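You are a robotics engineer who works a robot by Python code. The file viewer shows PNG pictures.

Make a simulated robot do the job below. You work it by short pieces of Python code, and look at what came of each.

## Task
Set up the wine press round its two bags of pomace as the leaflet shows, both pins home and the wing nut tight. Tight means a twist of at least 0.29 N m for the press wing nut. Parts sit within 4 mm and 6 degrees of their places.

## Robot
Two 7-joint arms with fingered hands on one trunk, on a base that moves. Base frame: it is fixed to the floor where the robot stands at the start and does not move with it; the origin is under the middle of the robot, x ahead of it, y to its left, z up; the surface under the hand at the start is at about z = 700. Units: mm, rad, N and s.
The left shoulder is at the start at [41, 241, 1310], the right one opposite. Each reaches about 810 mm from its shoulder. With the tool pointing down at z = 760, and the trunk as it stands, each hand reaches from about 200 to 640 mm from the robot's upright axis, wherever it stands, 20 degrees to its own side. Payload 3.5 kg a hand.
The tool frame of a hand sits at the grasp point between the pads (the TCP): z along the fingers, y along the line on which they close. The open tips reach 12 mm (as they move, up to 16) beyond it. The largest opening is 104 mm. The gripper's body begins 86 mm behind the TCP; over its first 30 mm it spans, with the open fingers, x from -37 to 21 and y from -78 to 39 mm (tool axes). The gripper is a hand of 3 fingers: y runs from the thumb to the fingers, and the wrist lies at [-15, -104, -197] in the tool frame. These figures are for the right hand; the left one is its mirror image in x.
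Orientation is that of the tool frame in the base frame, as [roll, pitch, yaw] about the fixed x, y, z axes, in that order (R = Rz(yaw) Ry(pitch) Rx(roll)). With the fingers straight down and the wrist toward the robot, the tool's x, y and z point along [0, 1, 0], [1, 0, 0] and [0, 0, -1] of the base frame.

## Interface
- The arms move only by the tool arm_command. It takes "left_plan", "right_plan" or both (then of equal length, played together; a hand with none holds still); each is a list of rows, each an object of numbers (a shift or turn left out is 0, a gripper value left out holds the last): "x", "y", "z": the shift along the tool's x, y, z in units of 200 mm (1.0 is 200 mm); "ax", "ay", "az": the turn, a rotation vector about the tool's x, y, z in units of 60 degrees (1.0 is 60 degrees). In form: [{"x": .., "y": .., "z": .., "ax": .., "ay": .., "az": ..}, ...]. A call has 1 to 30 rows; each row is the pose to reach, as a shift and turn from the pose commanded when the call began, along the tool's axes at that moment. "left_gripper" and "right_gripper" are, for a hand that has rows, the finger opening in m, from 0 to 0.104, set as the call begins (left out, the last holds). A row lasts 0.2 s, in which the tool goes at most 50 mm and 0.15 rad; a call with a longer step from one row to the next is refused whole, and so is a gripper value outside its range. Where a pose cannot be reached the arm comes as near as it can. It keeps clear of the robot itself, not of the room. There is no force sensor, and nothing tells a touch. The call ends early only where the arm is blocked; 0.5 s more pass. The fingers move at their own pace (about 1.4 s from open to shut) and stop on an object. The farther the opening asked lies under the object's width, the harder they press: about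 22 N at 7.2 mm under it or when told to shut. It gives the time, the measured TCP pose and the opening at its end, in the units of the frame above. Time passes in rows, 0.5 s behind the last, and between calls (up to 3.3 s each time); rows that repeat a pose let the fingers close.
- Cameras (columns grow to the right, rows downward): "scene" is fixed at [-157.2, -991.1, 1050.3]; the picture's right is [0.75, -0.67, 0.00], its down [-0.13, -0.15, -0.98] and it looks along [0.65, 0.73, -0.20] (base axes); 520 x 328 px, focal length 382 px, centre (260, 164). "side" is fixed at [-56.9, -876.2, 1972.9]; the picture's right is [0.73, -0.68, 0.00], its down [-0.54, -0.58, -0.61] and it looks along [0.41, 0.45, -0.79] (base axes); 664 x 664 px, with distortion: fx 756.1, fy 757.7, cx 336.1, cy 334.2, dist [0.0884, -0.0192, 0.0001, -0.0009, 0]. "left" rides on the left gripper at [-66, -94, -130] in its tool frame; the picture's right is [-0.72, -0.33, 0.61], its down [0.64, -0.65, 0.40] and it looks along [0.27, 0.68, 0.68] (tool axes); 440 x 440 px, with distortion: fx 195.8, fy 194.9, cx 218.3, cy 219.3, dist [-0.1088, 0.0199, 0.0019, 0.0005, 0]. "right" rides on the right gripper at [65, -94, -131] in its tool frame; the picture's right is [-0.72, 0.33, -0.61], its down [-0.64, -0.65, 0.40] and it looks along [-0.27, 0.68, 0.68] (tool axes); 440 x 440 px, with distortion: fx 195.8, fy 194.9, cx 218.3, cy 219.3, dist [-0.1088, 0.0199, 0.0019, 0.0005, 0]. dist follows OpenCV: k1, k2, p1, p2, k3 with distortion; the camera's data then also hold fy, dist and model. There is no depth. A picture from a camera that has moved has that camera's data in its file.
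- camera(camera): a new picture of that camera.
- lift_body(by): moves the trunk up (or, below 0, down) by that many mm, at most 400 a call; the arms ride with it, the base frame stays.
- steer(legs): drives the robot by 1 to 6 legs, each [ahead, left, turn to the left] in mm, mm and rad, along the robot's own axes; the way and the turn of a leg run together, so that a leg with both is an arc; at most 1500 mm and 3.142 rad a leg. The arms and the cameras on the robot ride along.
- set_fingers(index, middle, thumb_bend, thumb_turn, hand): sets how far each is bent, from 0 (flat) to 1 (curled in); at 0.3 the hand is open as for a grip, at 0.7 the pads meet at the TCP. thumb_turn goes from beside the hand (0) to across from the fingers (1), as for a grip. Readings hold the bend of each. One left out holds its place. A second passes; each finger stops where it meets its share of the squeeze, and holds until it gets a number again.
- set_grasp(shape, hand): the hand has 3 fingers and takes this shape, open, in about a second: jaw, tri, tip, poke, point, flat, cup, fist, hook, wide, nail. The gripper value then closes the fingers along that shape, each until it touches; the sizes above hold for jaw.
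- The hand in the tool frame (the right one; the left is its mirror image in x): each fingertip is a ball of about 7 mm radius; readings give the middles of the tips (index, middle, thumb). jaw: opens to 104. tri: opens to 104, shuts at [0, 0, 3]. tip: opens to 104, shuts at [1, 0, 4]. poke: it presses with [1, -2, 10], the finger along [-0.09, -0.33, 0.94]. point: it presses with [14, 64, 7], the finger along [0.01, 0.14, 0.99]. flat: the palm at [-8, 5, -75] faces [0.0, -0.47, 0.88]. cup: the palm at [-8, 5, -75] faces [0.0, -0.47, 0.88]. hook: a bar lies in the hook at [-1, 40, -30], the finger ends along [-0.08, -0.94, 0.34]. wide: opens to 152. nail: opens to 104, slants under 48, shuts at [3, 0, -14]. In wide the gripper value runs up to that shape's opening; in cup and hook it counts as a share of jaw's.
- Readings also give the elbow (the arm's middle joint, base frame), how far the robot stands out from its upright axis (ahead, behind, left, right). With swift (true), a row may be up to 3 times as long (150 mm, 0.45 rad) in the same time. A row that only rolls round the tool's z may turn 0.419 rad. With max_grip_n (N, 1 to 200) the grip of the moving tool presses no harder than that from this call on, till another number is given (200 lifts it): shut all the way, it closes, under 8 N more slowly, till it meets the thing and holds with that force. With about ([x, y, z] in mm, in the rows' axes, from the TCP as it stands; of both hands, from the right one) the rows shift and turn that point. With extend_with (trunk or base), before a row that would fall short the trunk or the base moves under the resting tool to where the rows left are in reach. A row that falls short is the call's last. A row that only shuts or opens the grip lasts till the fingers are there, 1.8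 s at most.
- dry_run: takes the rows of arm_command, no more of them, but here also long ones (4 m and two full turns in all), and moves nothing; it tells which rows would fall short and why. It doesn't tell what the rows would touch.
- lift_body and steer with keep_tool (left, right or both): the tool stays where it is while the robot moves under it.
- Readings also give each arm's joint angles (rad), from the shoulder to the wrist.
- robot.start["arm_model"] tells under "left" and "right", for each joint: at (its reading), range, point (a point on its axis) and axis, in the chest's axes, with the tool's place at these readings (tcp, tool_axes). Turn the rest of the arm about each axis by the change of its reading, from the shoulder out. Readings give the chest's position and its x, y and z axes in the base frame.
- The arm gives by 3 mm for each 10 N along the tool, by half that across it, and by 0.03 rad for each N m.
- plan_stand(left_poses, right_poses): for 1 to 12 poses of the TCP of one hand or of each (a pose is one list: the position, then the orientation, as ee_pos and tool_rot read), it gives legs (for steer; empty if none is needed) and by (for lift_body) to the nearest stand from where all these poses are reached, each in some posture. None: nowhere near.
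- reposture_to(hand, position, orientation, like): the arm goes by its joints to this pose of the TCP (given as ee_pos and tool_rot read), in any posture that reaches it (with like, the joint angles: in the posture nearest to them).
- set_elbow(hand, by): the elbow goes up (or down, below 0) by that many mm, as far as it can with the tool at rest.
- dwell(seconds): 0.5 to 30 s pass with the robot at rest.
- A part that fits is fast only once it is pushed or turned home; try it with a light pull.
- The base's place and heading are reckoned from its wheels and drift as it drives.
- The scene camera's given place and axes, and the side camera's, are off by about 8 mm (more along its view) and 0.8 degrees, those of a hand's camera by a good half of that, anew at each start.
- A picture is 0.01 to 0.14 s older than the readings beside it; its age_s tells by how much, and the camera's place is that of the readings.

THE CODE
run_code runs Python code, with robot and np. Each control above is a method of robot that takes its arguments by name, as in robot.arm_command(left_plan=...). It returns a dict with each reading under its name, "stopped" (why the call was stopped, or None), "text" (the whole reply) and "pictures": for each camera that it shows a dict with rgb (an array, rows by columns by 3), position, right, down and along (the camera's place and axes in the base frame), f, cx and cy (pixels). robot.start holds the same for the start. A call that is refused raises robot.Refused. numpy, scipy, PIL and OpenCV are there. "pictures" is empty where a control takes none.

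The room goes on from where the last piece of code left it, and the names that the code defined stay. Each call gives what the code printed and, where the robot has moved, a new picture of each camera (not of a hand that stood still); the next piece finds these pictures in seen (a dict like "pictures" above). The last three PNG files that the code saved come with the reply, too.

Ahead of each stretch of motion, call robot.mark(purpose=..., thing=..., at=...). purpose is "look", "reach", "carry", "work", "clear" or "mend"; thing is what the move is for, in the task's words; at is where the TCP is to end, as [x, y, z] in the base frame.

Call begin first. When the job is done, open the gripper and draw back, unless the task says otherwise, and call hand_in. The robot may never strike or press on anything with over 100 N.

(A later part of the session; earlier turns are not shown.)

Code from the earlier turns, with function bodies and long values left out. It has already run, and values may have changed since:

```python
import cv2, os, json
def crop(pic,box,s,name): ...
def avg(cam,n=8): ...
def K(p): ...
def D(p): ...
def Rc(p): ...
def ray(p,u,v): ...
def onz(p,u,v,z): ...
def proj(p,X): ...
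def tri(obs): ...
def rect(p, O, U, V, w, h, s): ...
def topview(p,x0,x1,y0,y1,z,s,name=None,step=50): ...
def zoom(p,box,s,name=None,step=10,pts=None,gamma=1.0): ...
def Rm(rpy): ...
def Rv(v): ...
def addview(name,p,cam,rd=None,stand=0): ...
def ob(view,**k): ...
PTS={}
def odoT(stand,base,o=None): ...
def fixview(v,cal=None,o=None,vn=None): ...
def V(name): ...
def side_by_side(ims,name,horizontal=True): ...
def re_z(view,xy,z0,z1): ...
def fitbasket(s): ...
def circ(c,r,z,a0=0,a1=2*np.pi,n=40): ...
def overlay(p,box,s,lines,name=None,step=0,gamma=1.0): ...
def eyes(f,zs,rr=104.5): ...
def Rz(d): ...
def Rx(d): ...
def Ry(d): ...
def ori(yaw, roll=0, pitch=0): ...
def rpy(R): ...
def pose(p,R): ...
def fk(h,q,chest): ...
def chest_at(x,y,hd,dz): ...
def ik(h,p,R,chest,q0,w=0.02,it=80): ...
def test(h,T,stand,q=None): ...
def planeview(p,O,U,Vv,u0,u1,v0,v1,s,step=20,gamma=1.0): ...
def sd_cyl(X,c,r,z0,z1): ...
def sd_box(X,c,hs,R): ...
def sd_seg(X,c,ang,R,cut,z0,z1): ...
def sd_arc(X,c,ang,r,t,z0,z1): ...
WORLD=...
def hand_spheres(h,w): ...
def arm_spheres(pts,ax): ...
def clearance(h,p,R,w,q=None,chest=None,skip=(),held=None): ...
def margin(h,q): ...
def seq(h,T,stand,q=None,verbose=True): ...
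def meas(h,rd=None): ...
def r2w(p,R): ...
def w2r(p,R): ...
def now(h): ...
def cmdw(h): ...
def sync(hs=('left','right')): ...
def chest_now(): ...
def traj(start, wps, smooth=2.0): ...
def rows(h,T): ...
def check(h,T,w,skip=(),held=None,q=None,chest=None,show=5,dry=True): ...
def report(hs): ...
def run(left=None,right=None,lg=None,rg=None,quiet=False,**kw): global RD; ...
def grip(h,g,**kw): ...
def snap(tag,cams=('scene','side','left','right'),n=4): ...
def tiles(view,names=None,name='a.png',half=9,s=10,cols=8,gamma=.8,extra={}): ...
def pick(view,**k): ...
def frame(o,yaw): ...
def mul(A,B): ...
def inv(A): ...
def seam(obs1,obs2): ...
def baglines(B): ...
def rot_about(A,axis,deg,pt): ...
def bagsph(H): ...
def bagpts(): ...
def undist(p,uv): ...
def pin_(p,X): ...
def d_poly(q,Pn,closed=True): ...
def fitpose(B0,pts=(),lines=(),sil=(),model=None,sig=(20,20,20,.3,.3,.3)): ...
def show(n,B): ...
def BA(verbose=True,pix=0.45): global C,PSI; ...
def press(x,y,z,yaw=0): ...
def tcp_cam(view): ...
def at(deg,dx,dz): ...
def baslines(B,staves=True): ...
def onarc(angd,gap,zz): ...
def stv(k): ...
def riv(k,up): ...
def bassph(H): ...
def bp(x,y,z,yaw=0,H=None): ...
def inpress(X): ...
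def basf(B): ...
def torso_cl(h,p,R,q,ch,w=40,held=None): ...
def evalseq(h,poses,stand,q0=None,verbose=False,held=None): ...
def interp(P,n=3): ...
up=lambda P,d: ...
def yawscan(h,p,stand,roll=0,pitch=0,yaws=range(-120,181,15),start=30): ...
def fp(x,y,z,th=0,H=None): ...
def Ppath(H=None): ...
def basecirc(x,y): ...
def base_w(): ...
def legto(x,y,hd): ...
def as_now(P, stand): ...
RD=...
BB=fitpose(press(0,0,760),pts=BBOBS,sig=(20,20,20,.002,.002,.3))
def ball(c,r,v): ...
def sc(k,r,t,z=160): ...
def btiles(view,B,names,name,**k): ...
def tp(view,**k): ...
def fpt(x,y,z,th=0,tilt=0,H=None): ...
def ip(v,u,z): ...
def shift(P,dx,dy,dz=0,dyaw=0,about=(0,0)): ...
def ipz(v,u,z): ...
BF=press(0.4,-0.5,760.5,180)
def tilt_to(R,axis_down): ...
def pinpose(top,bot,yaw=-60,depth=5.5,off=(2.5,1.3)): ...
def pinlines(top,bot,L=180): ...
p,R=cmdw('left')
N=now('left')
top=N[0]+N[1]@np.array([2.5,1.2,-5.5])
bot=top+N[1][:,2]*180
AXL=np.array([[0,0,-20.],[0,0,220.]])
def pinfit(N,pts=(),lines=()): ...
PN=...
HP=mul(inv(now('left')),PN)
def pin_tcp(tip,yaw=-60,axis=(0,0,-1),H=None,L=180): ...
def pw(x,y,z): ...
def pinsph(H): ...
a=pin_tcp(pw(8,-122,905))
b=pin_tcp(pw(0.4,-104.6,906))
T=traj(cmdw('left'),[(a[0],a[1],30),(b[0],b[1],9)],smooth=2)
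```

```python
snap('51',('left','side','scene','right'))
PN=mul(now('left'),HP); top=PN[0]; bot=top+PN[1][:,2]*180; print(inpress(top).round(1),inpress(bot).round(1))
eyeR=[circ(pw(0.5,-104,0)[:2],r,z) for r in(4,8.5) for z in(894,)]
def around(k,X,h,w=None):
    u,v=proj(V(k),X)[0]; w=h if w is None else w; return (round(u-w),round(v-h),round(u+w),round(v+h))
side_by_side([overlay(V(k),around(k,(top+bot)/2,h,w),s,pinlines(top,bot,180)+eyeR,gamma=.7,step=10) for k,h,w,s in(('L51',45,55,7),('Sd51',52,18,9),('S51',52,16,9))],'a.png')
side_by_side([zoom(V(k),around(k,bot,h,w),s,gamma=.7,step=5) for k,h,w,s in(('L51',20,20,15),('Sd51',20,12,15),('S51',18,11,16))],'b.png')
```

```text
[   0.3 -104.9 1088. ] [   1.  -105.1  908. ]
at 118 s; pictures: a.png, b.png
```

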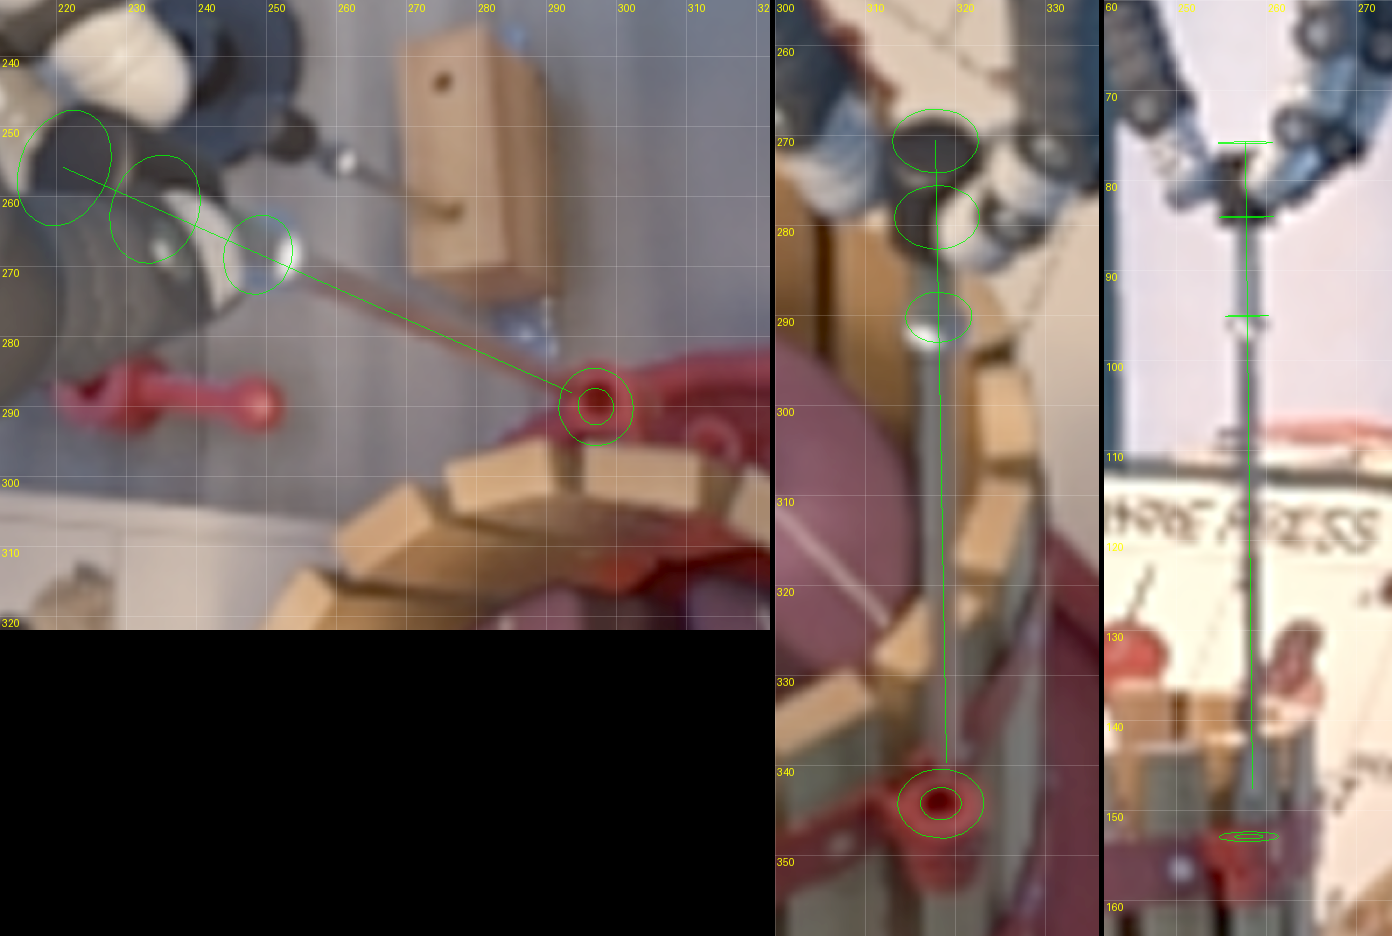

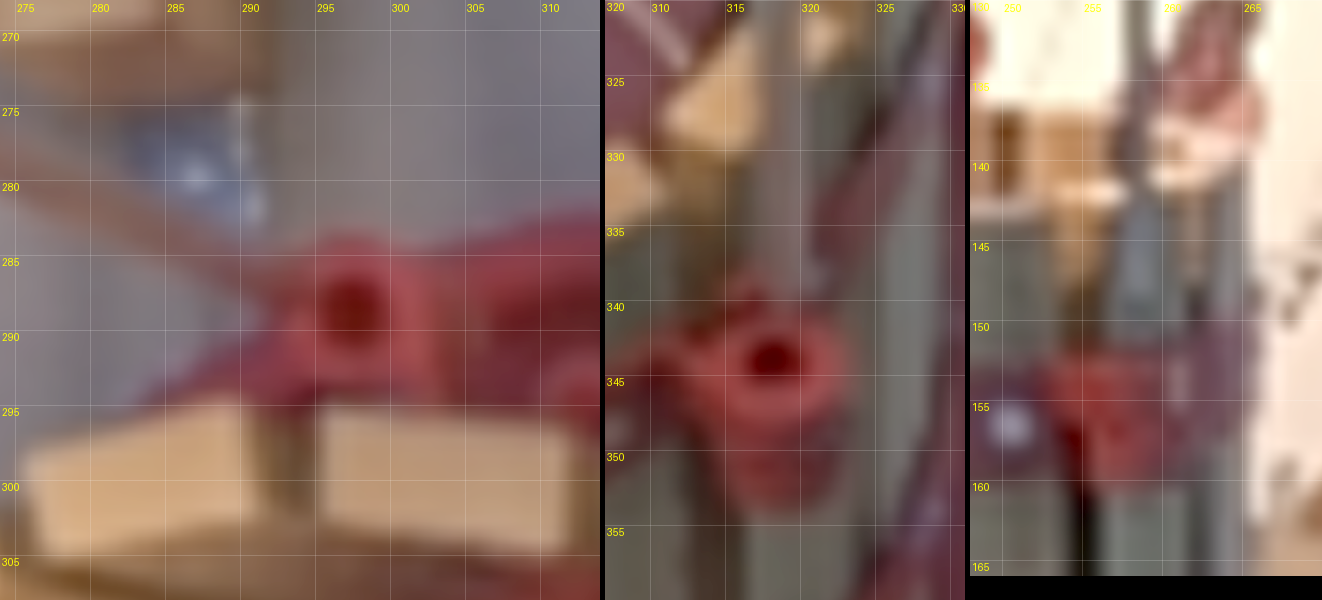

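```python
p,R=cmdw('left'); p1=p+np.array([-0.35,0.35,0])
T=traj((p,R),[(p1+[0,0,-8],R,5),(p1+[0,0,-30],R,6)],smooth=1)
robot.mark(purpose='work',thing='pin',at=(p1+[0,0,-143]).round(0).tolist())
run(left=T)
def pinview(tag,H=None,eye=(0.5,-104)):
    snap(tag,('left','side','scene'))
    PN=mul(now('left'),HP if H is None else H); top=PN[0]; bot=top+PN[1][:,2]*180; print(inpress(top).round(1),inpress(bot).round(1),RD['left_fingertips'])
    ey=[circ(pw(eye[0],eye[1],0)[:2],4,z) for z in(894,804,770.3)]
    c=(top+pw(eye[0],eye[1],770))/2; hh=(top[2]-770)
    side_by_side([overlay(V('L'+tag),(205,225,335,345),6,pinlines(top,bot,180)+ey,gamma=.7,step=10),overlay(V('Sd'+tag),around('Sd'+tag,c,hh*.2+8,16),7,pinlines(top,bot,180)+ey,gamma=.7,step=10),overlay(V('S'+tag),around('S'+tag,c,hh*.2+8,16),7,pinlines(top,bot,180)+ey,gamma=.7,step=10)],'a.png')
pinview('52')
```

```text
left at [ 483.2 -274.1 1051.1] off cmd [-0.3  0.1  1.3] rot deg [ 0.03 -0.18 -0.05] grip 10.2 q [ 1.3   1.72 -1.5   2.26  1.56 -0.68 -0.2 ] elbow [251.6, 32.1, 1317.4]
t 120.1 chest [58.3, -477.4, 1310.5] [34.4, -469.6, -0.353]
[  -0.3 -104.2 1057.3] [   0.3 -104.1  877.3] [[-5.6, 11.5, 3.8], [10.8, 12.5, 3.6], [0.7, -13.3, 3.0]]
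at 120 s; pictures: scene, left, side, a.png
```

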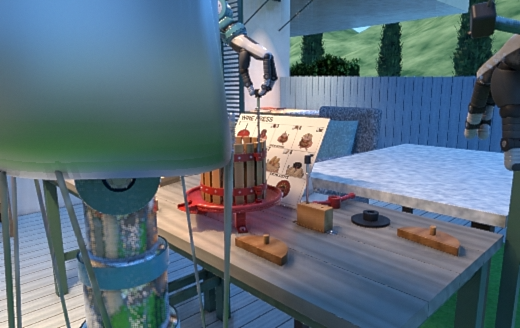

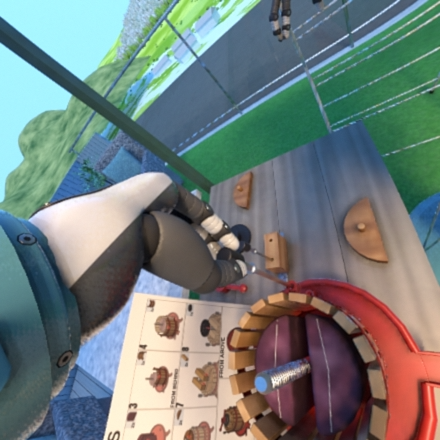

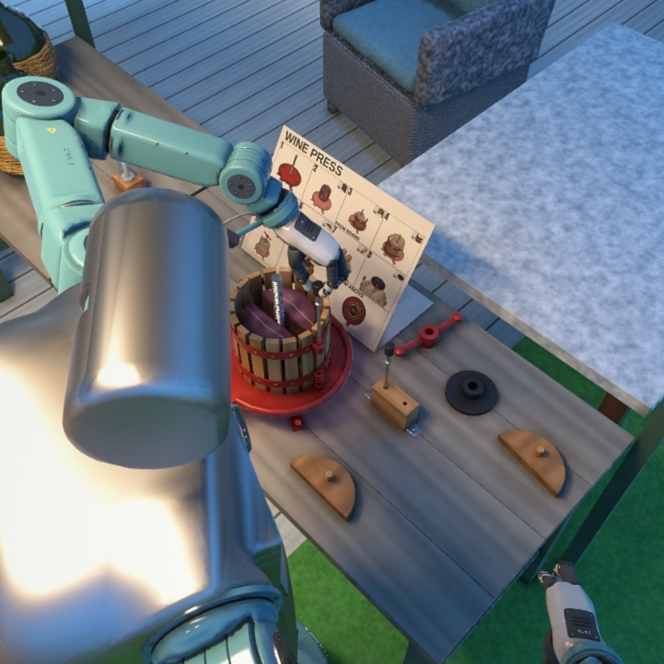

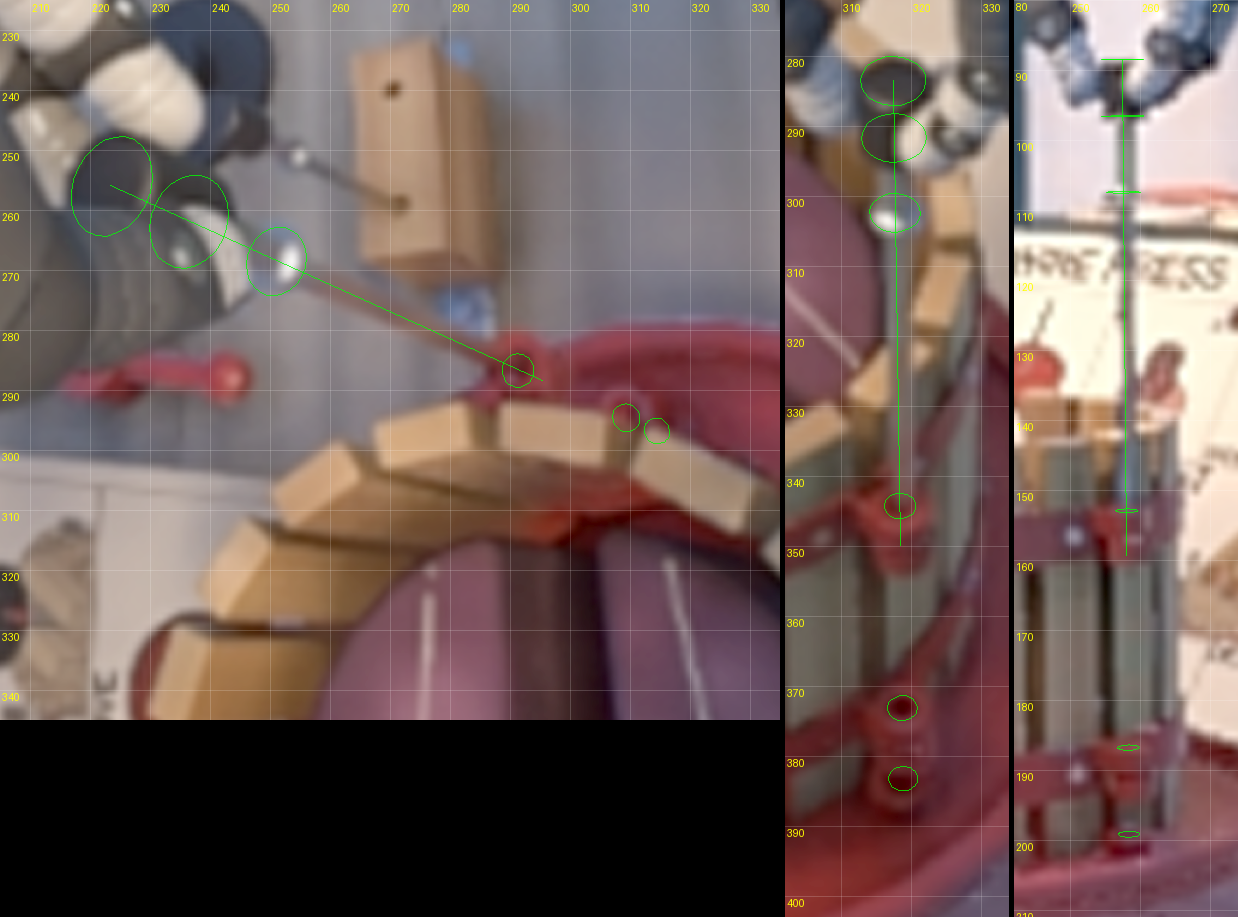

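```python
p,R=cmdw('left')
T=traj((p,R),[(p+[0,0,-64],R,16),(p+[0,0,-90],R,7)],smooth=1)
robot.mark(purpose='work',thing='pin',at=(p+[0,0,-113]).round(0).tolist())
run(left=T)
pinview('53')
side_by_side([zoom(V(k),(305,335,335,395),14,step=5,gamma=.7) for k in('Sd46','Sd53')]+[zoom(V('S53'),(240,135,270,205),12,step=5,gamma=.7)],'b.png')
```

```text
left at [ 483.4 -273.8  959.6] off cmd [-0.1  0.4 -0.2] rot deg [ 0.03 -0.18 -0.05] grip 10.2 q [ 1.12  1.59 -1.65  2.14  1.32 -0.41 -0.13] elbow [281.7, 15.6, 1296.4]
t 122.3 chest [58.2, -477.4, 1310.5] [34.4, -469.6, -0.353]
[  -0.1 -103.9  965.8] [   0.5 -103.8  785.8] [[-5.6, 11.5, 3.8], [10.8, 12.5, 3.6], [0.7, -13.3, 3.0]]
at 122 s; pictures: scene, left, side, a.png, b.png
```

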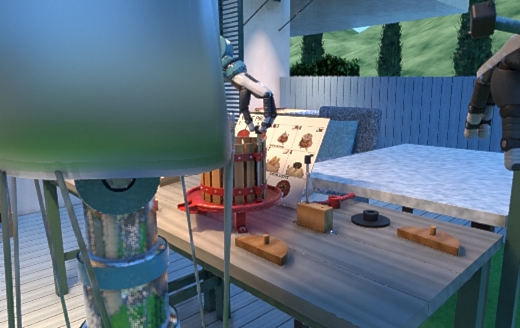

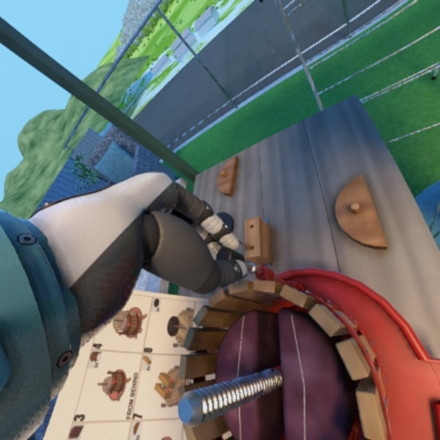

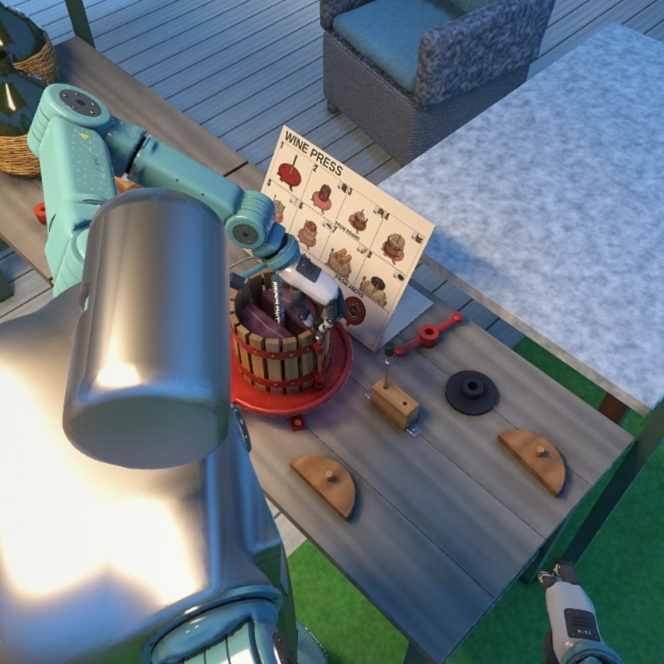

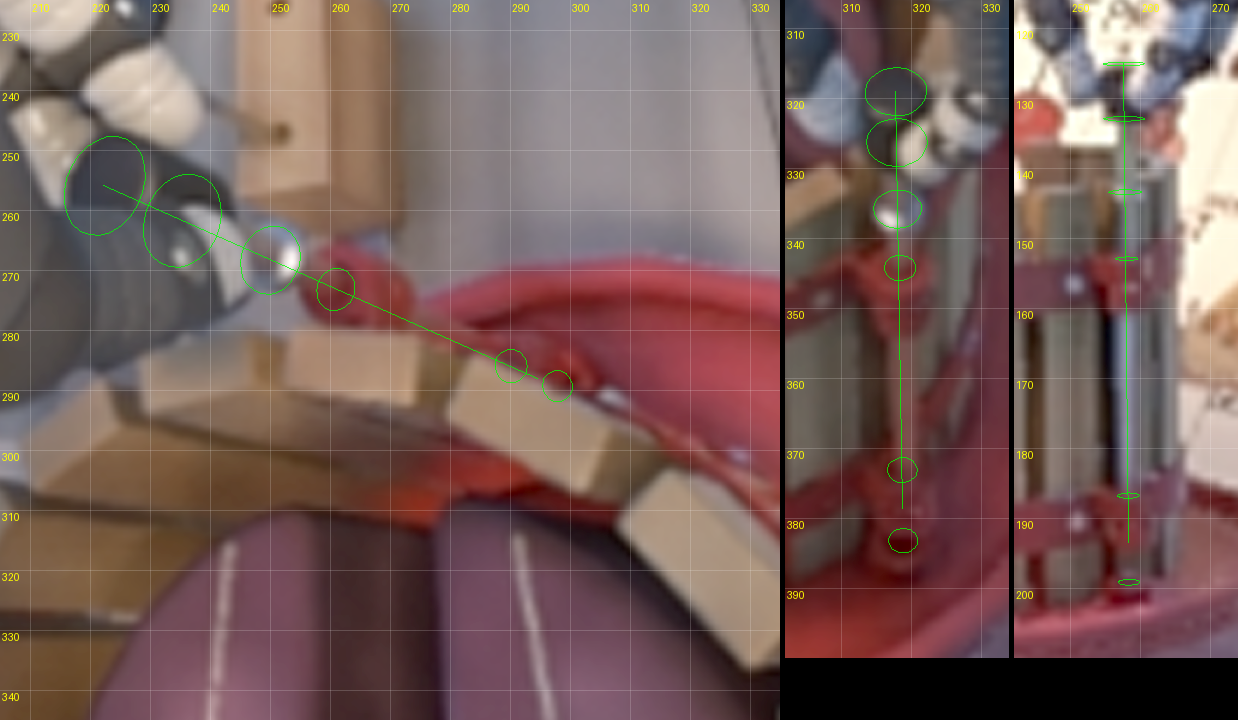

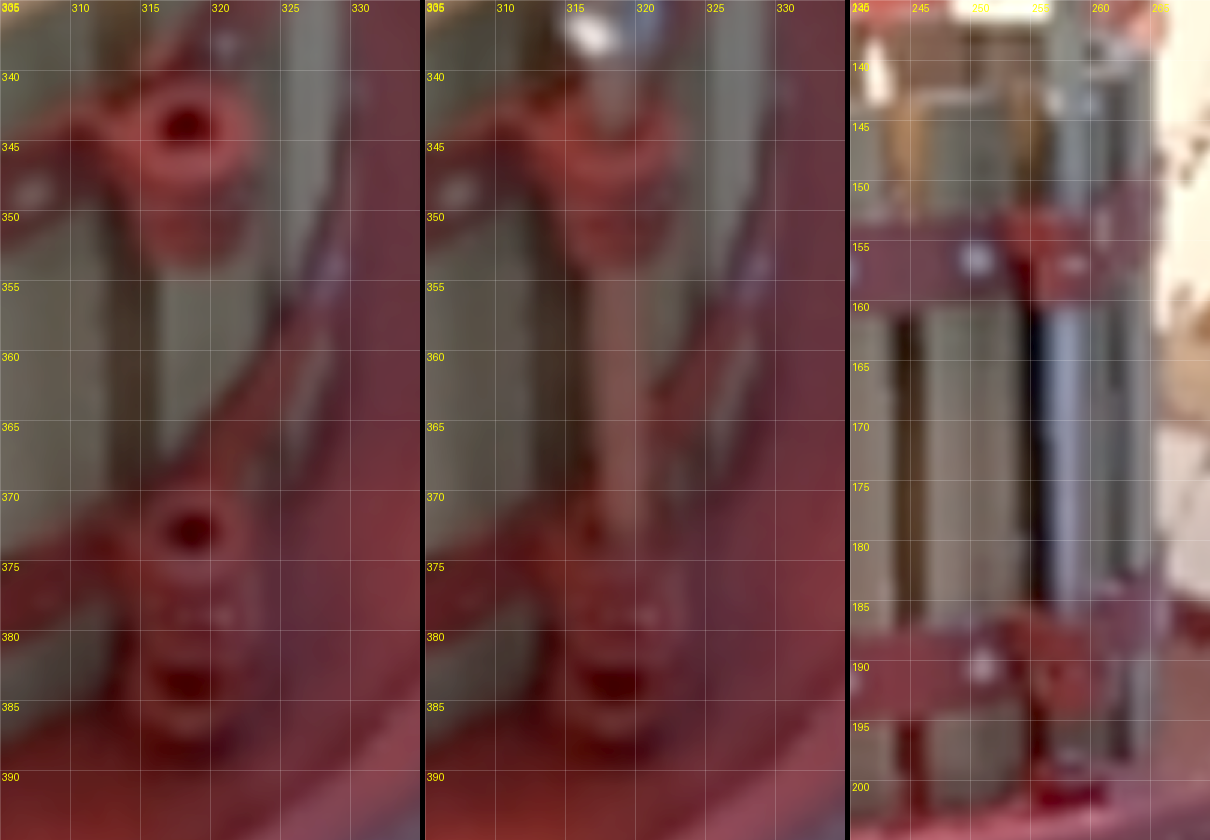

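```python
p,R=cmdw('left')
T=traj((p,R),[(p+[0,0,-25.5],R,5)],smooth=1)
robot.mark(purpose='work',thing='pin',at=T[-1][0].round(0).tolist())
run(left=T)
pinview('54')
side_by_side([zoom(V(k),(305,335,335,395),14,step=5,gamma=.7) for k in('Sd53','Sd54')]+[zoom(V('S54'),(240,130,270,205),11,step=5,gamma=.7)],'b.png')
side_by_side([zoom(V(k),(210,235,275,285),11,step=5,gamma=.7) for k in('L53','L54')],'c.png')
```

```text
left at [ 483.7 -274.6  936. ] off cmd [ 0.2 -0.4  1.7] rot deg [-0.09 -0.32  0.06] grip 10.3 q [ 1.08  1.55 -1.68  2.09  1.25 -0.35 -0.09] elbow [291.5, 15.6, 1287.2]
t 124.2 chest [57.8, -477.5, 1310.6] [34.4, -469.5, -0.353]
[   0.2 -104.7  942.2] [   1.2 -105.   762.2] [[-5.8, 10.9, 3.4], [10.8, 12.5, 3.6], [0.7, -13.3, 3.0]]
at 124 s; pictures: scene, left, side, a.png, b.png, c.png
```

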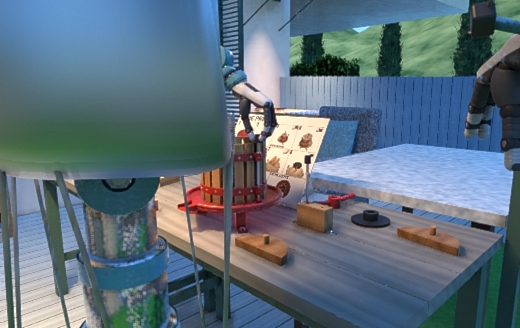

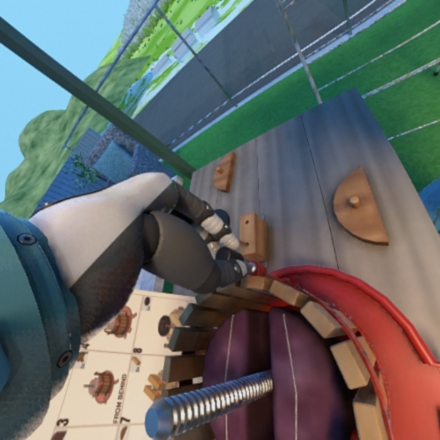

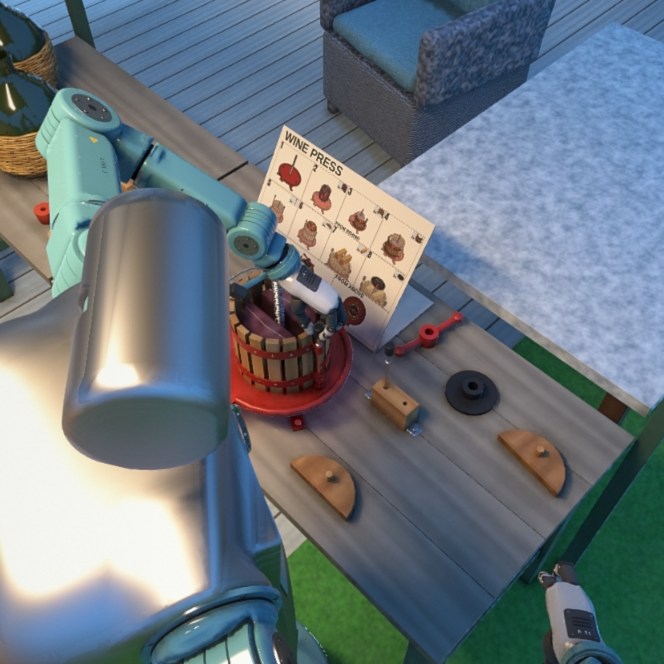

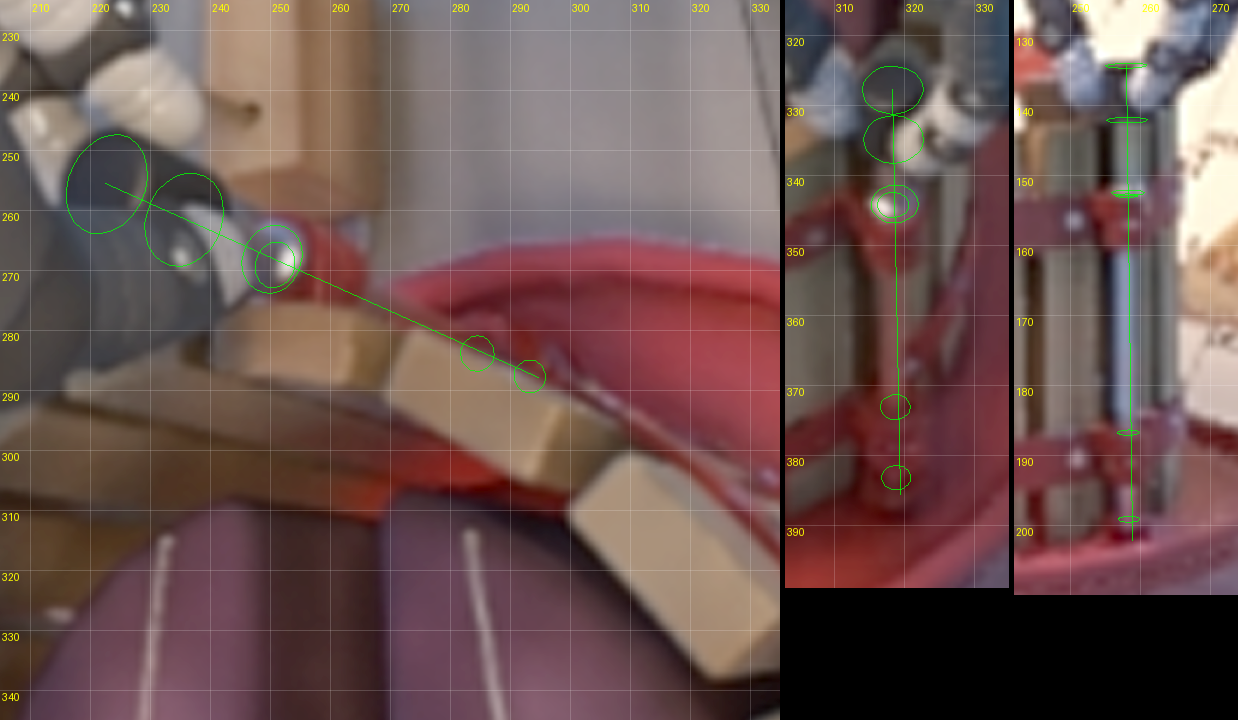

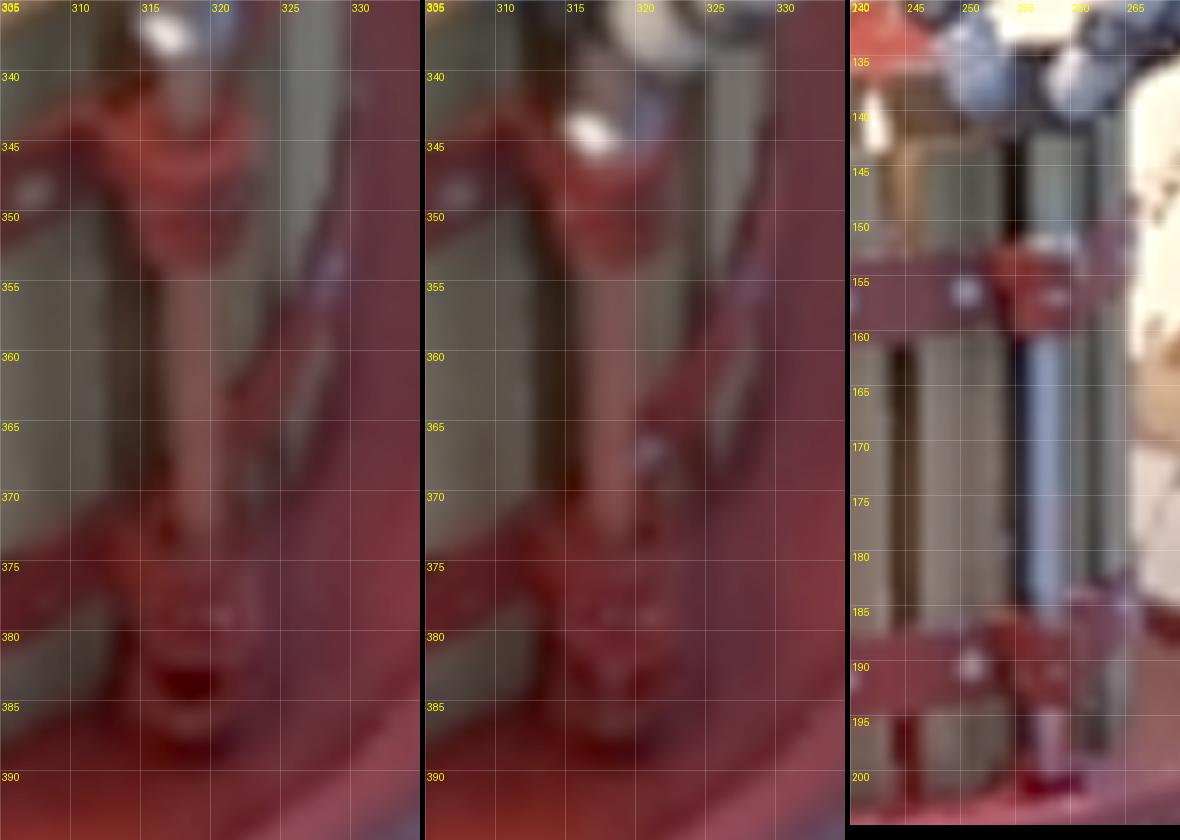

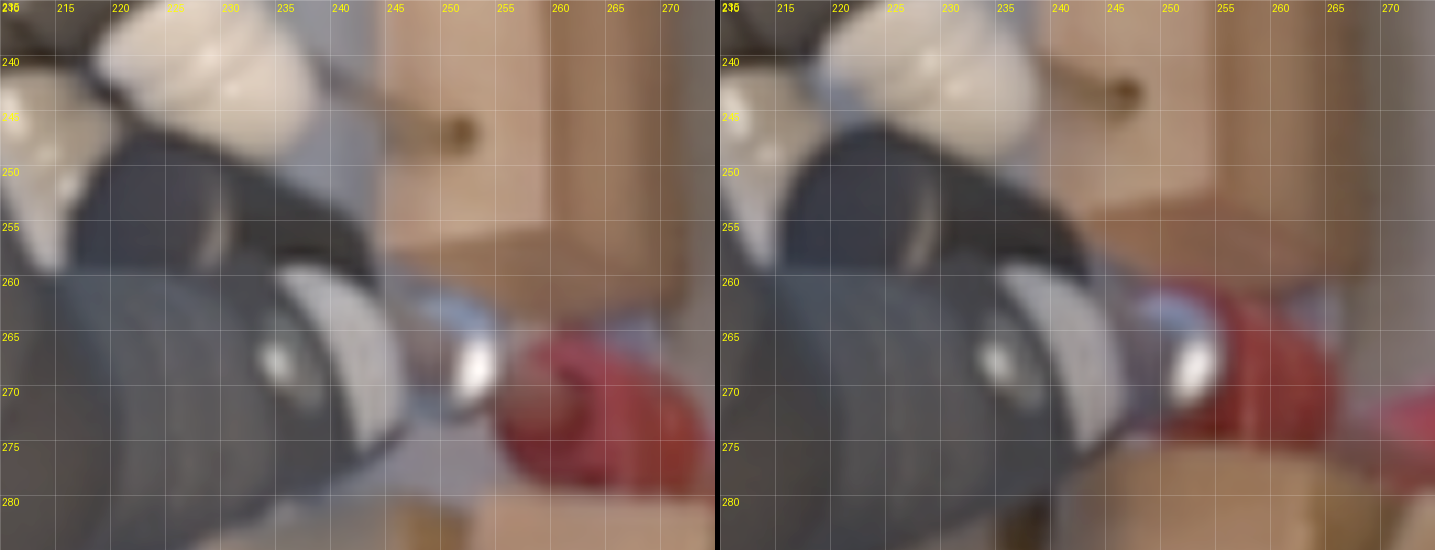

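```python
WORLD['pinR']=lambda X,c=pw(0,-104,0)[:2]:sd_cyl(X,c,8.3,894,943)
del WORLD['pin2']
G1=pinpose(PTS['h1'],PTS['ph1'],depth=6.5); print(G1[0])
p,R=cmdw('left')
robot.mark(purpose='clear',thing='pin',at=(p+[0,0,28]).round(0).tolist())
T=[(p,R),(p+[0,0,1.5],R)]+traj((p+[0,0,1.5],R),[(p+[0,0,30],R,12),(G1[0]-G1[1][:,2]*45,G1[1],32),(G1[0],G1[1],14)],smooth=1.5)
check('left',T,30,show=6,dry=False)
run(left=T,lg=31)
robot.mark(purpose='reach',thing='pin',at=G1[0].round(0).tolist())
```

```text
[ 579.054 -357.338  881.23 ]
left 14 rows; ik err 0.0 margin 0.39 q [ 0.88  1.08 -1.34  1.59  1.45 -0.5  -0.3 ] [('fingers-basR', 3, 0), ('fingers-pinR', 5, 5), ('fingers-basB', 5, 0), ('fingers-pin1', 7, 12), ('fingers-bagF', 43, 0), ('fingers-bagB', 44, 0)]
left at [ 577.6 -359.1  881.6] off cmd [-1.5 -1.7  0.4] rot deg [ 0.2  -0.05 -0.2 ] grip 31.0 q [ 1.13  1.08 -1.69  1.59  1.52 -0.38 -0.27] elbow [382.4, -71.7, 1226.2]
t 128.4 chest [58.2, -477.3, 1311.2] [34.4, -469.6, -0.353]
at 128 s; pictures: scene, left, side
```

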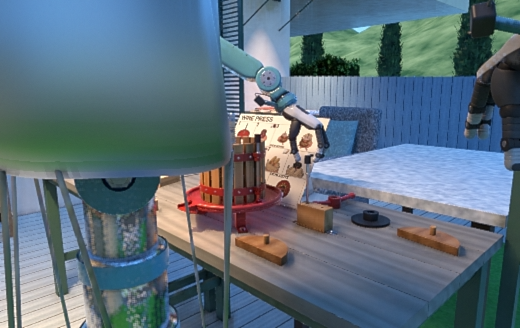

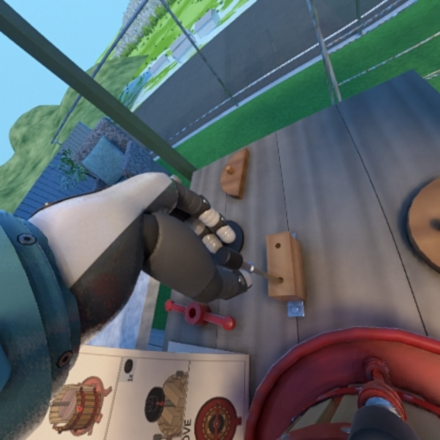

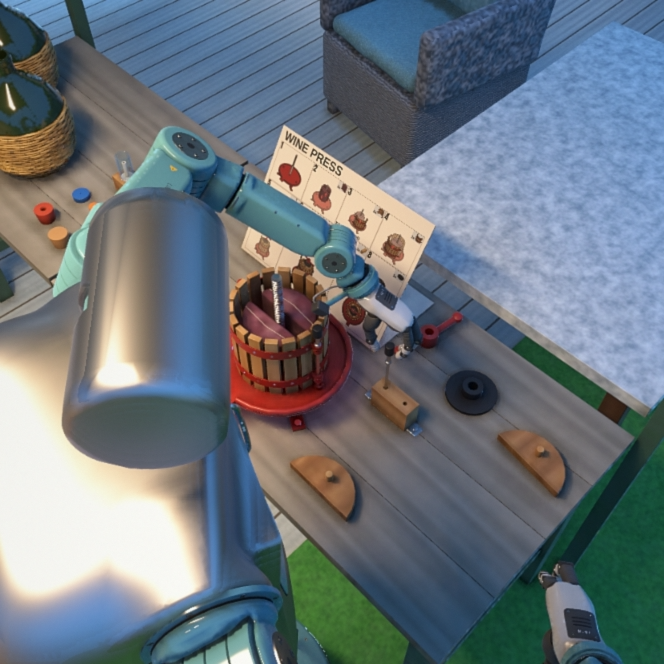

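```python
snap('55',('left','side','scene'))
tips=np.array(RD['left_fingertips']); N=now('left'); tw=tips@N[1].T+N[0]
print('head top in tool',((PTS['h1']-N[0])@N[1]).round(1))
side_by_side([overlay(V(k),around(k,PTS['h1']-[0,0,10],h),s,pinlines(PTS['h1'],PTS['ph1'],128)+[(ball(c,7,V(k)),(255,255,0,200)) for c in tw],gamma=.6) for k,h,s in(('L55',38,8),('Sd55',22,11),('S55',21,11))],'a.png')
side_by_side([zoom(V(k),(305,320,335,395),12,step=5,gamma=.7) for k in('Sd54','Sd55')]+[zoom(V(k),(240,128,270,205),11,step=5,gamma=.7) for k in('S54','S55')],'b.png')
```

```text
head top in tool [ 4.7  0.5 -6.2]
at 128 s; pictures: a.png, b.png
```

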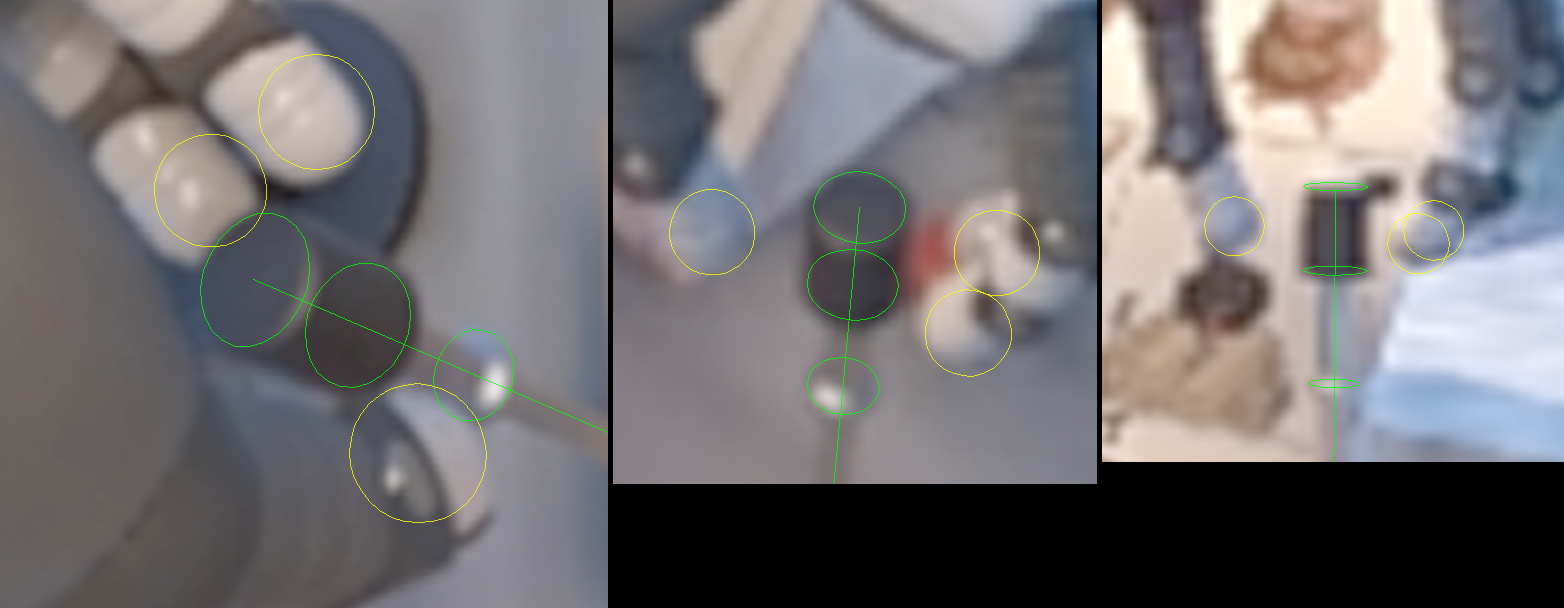

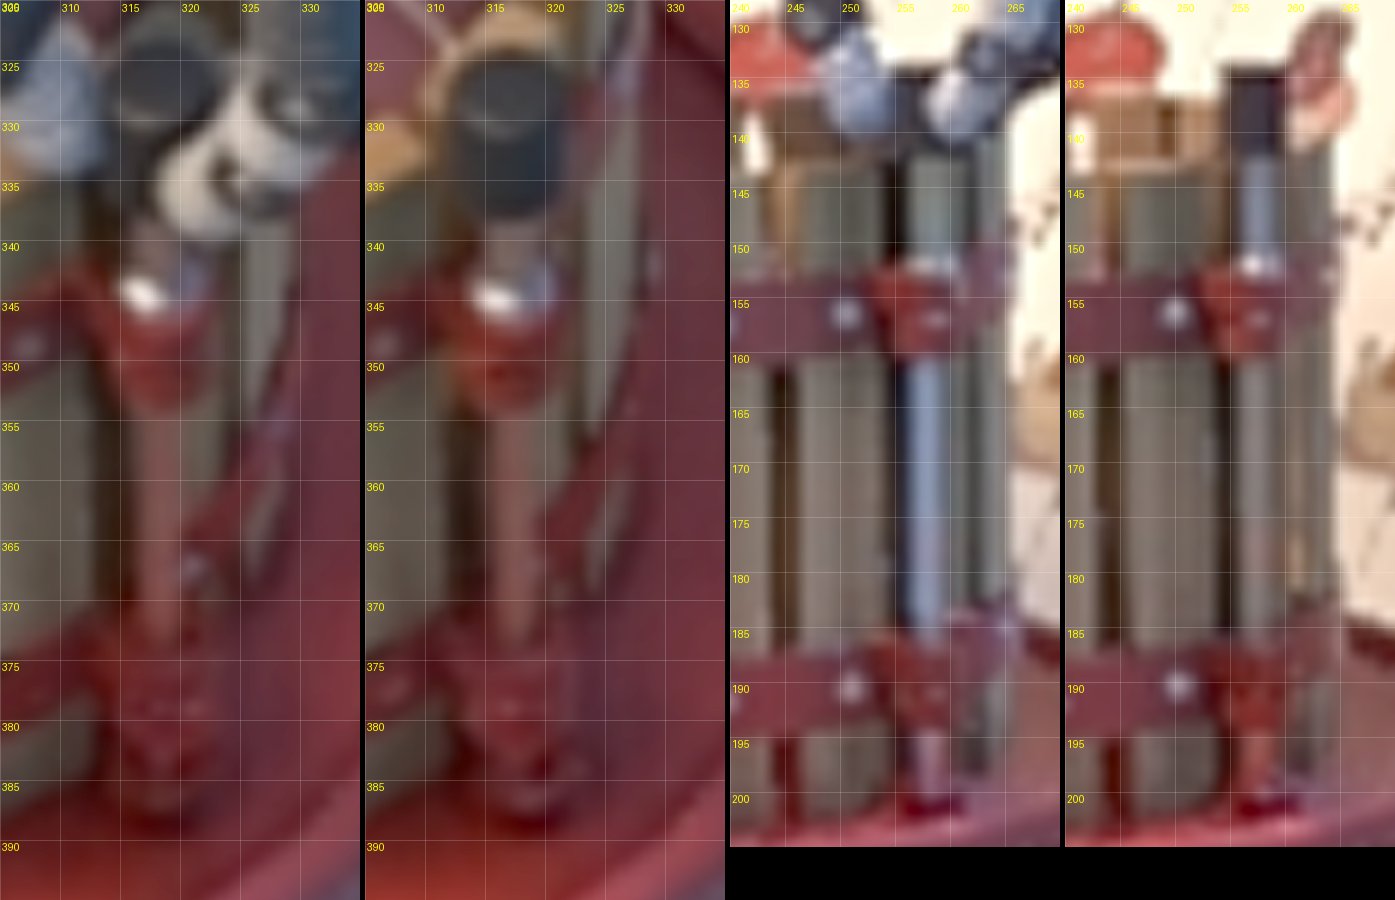

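```python
side_by_side([zoom(V(k),(230,265,262,297),14,step=5,gamma=.7) for k in('Sd47','Sd53','Sd55')],'a.png')
side_by_side([zoom(V(k),(226,260,340,400),5.5,step=0,gamma=.7) for k in('Sd47','Sd55')],'b.png')
def shiftof(a,b,c,h=5):
    A=cv2.cvtColor(V(a)['rgb'],cv2.COLOR_RGB2GRAY).astype(np.float32); B_=cv2.cvtColor(V(b)['rgb'],cv2.COLOR_RGB2GRAY).astype(np.float32)
    t=cv2.getRectSubPix(A,(2*h+1,2*h+1),tuple(map(float,c))); best=(-2,0,0)
    for s,(cx,cy),n in((.5,(0,0),6),(.1,None,0)) if False else ():
        pass
    cx=cy=0
    for s in(.5,.1):
        for dx in cx+s*np.arange(-6,7):
            for dy in cy+s*np.arange(-6,7):
                w=cv2.getRectSubPix(B_,(2*h+1,2*h+1),(float(c[0]+dx),float(c[1]+dy))); r=np.corrcoef(t.ravel(),w.ravel())[0,1]
                if r>best[0]: best=(r,dx,dy)
        cx,cy=best[1:]
    return np.round(best,2)
def basshift(a,b,BFr,BBk):
    for nm,B_ in(('front',BFr),('back',BBk)):
        out=[]
        for k in range(9):
            X=B_[1]@stv(k)+B_[0]; u=proj(V(a),X)[0]; r,dx,dy=shiftof(a,b,u)
            d=(onz(V(b),u[0]+dx,u[1]+dy,X[2])-X)@press(0,0,0)[1]; out.append((k,inpress(X)[:2].round().tolist(),float(r),d[:2].round(1).tolist()))
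        print(nm); [print('  ',o) for o in out]
basshift('Sd47','Sd55',BF,BB)
```

```text
front
   (0, [-14.0, 83.0], 0.99, [-1.7, 1.0])
   (1, [-42.0, 73.0], 0.98, [-2.0, 0.6])
   (2, [-65.0, 54.0], 0.97, [-1.4, 0.4])
   (3, [-79.0, 29.0], 0.99, [-1.7, 0.4])
   (4, [-85.0, -0.0], 1.0, [-1.8, 0.5])
   (5, [-79.0, -29.0], 1.0, [-1.5, 0.8])
   (6, [-65.0, -55.0], 0.99, [-1.4, 0.7])
   (7, [-42.0, -74.0], 0.99, [-0.7, 0.7])
   (8, [-14.0, -84.0], 0.99, [-1.1, 1.0])
back
   (0, [15.0, -85.0], 0.55, [-0.6, 4.7])
   (1, [43.0, -74.0], 0.32, [3.1, -6.2])
   (2, [65.0, -55.0], 0.83, [0.7, 3.7])
   (3, [80.0, -30.0], 0.98, [-1.5, 2.5])
   (4, [85.0, -0.0], 0.94, [-1.0, 0.7])
   (5, [80.0, 29.0], 0.96, [-1.3, 0.9])
   (6, [65.0, 54.0], 1.0, [-1.6, 2.0])
   (7, [42.0, 73.0], 0.99, [-0.2, 1.3])
   (8, [14.0, 83.0], 1.0, [-1.6, 2.3])
at 128 s; pictures: a.png, b.png
```

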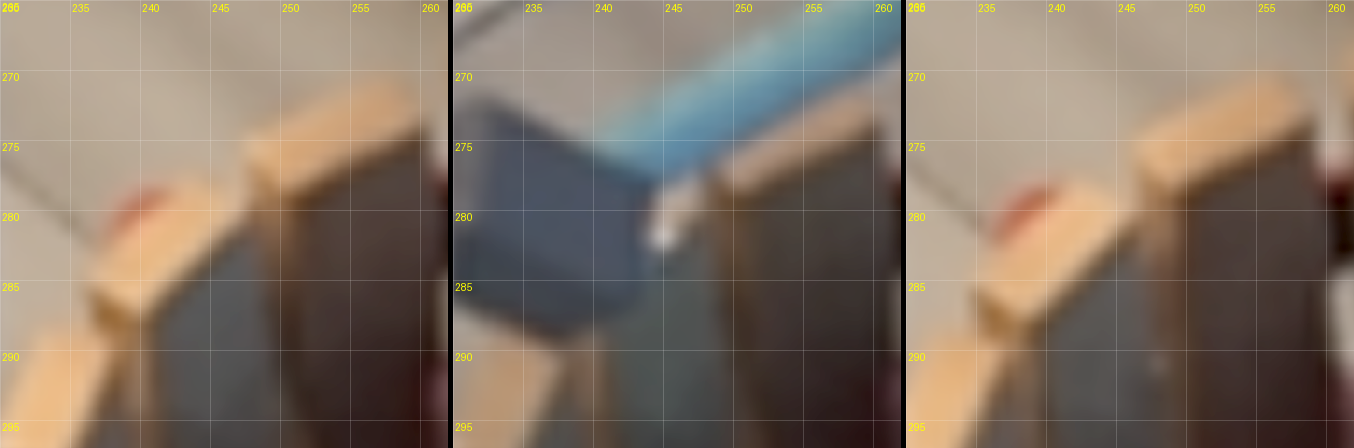

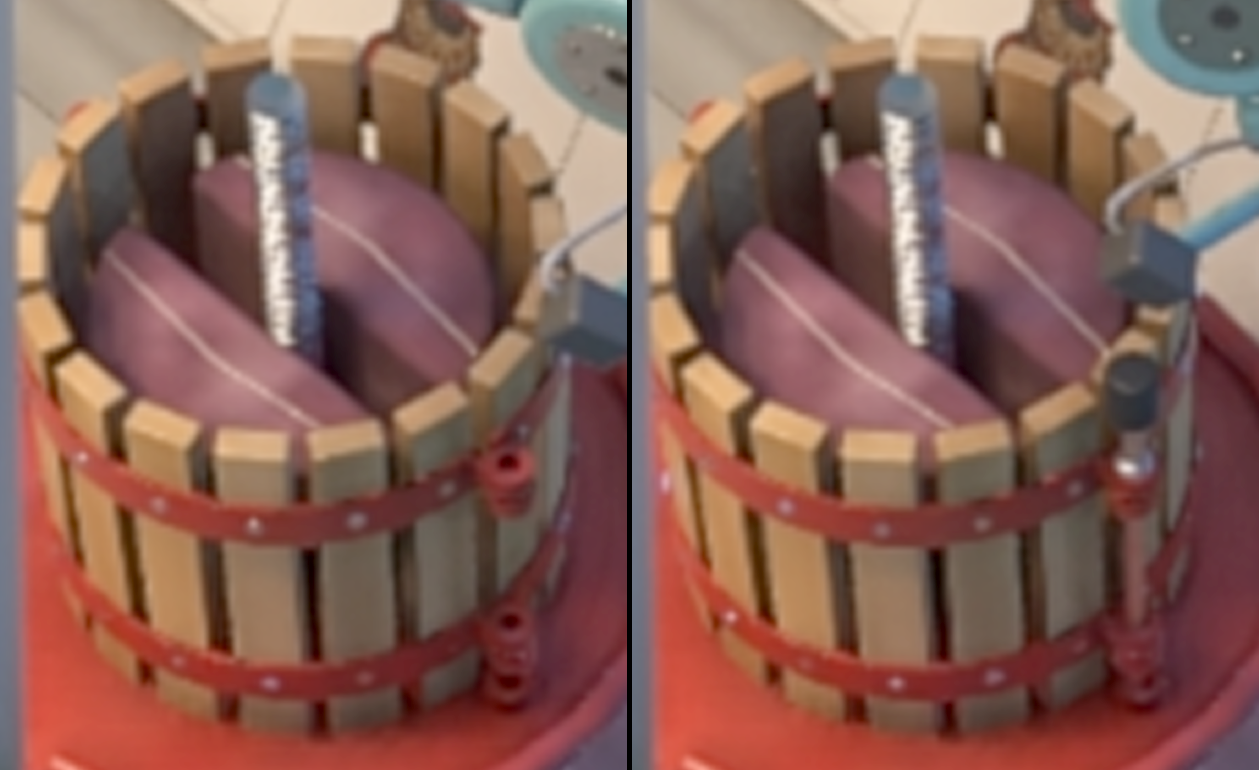

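```python
for k in('bRu','bRl','bLu','bLl'): pass
BF=shift(BF,-1.5,0.7); BB=shift(BB,-1.4,1.8); WORLD['basR']=basf(BF); WORLD['basB']=basf(BB)
p,R=cmdw('left'); p=p+R@np.array([1.2,0,-1.6])
run(left=[(p,R)],quiet=True)
grip('left',0,max_grip_n=6)
print(RD['left_fingertips'])
if not RD['stopped'] and 6<RD['left_grip_width']<18:
    T=traj((p,R),[(p-R[:,2]*20,R,12),(p-R[:,2]*85,R,24)],smooth=1)
    robot.mark(purpose='carry',thing='pin',at=T[-1][0].round(0).tolist())
    run(left=T)
    print(RD['left_fingertips'])
```

```text
left at [ 580.9 -356.6  882.4] off cmd [ 0.7  0.1 -0.4] rot deg [ 0.2  -0.05 -0.2 ] grip 11.6 q [ 1.13  1.09 -1.68  1.59  1.53 -0.38 -0.27] elbow [381.7, -71.1, 1228.2]
t 130.2 chest [58.2, -477.3, 1311.2] [34.4, -469.6, -0.353]
[[-6.0, 12.8, 4.1], [11.0, 11.8, 4.8], [0.2, -13.1, 3.5]]
left at [ 584.2 -352.2  969.6] off cmd [1.9 1.5 1.9] rot deg [ 0.31 -0.12 -0.09] grip 9.7 q [ 1.29  1.21 -1.63  1.77  1.53 -0.57 -0.19] elbow [372.3, -45.0, 1265.7]
t 131.9 chest [57.4, -478.4, 1311.3] [34.4, -469.6, -0.353]
[[-6.0, 12.8, 4.1], [11.7, 12.2, 4.0], [0.2, -13.1, 3.5]]
at 132 s; pictures: scene, left, side
```

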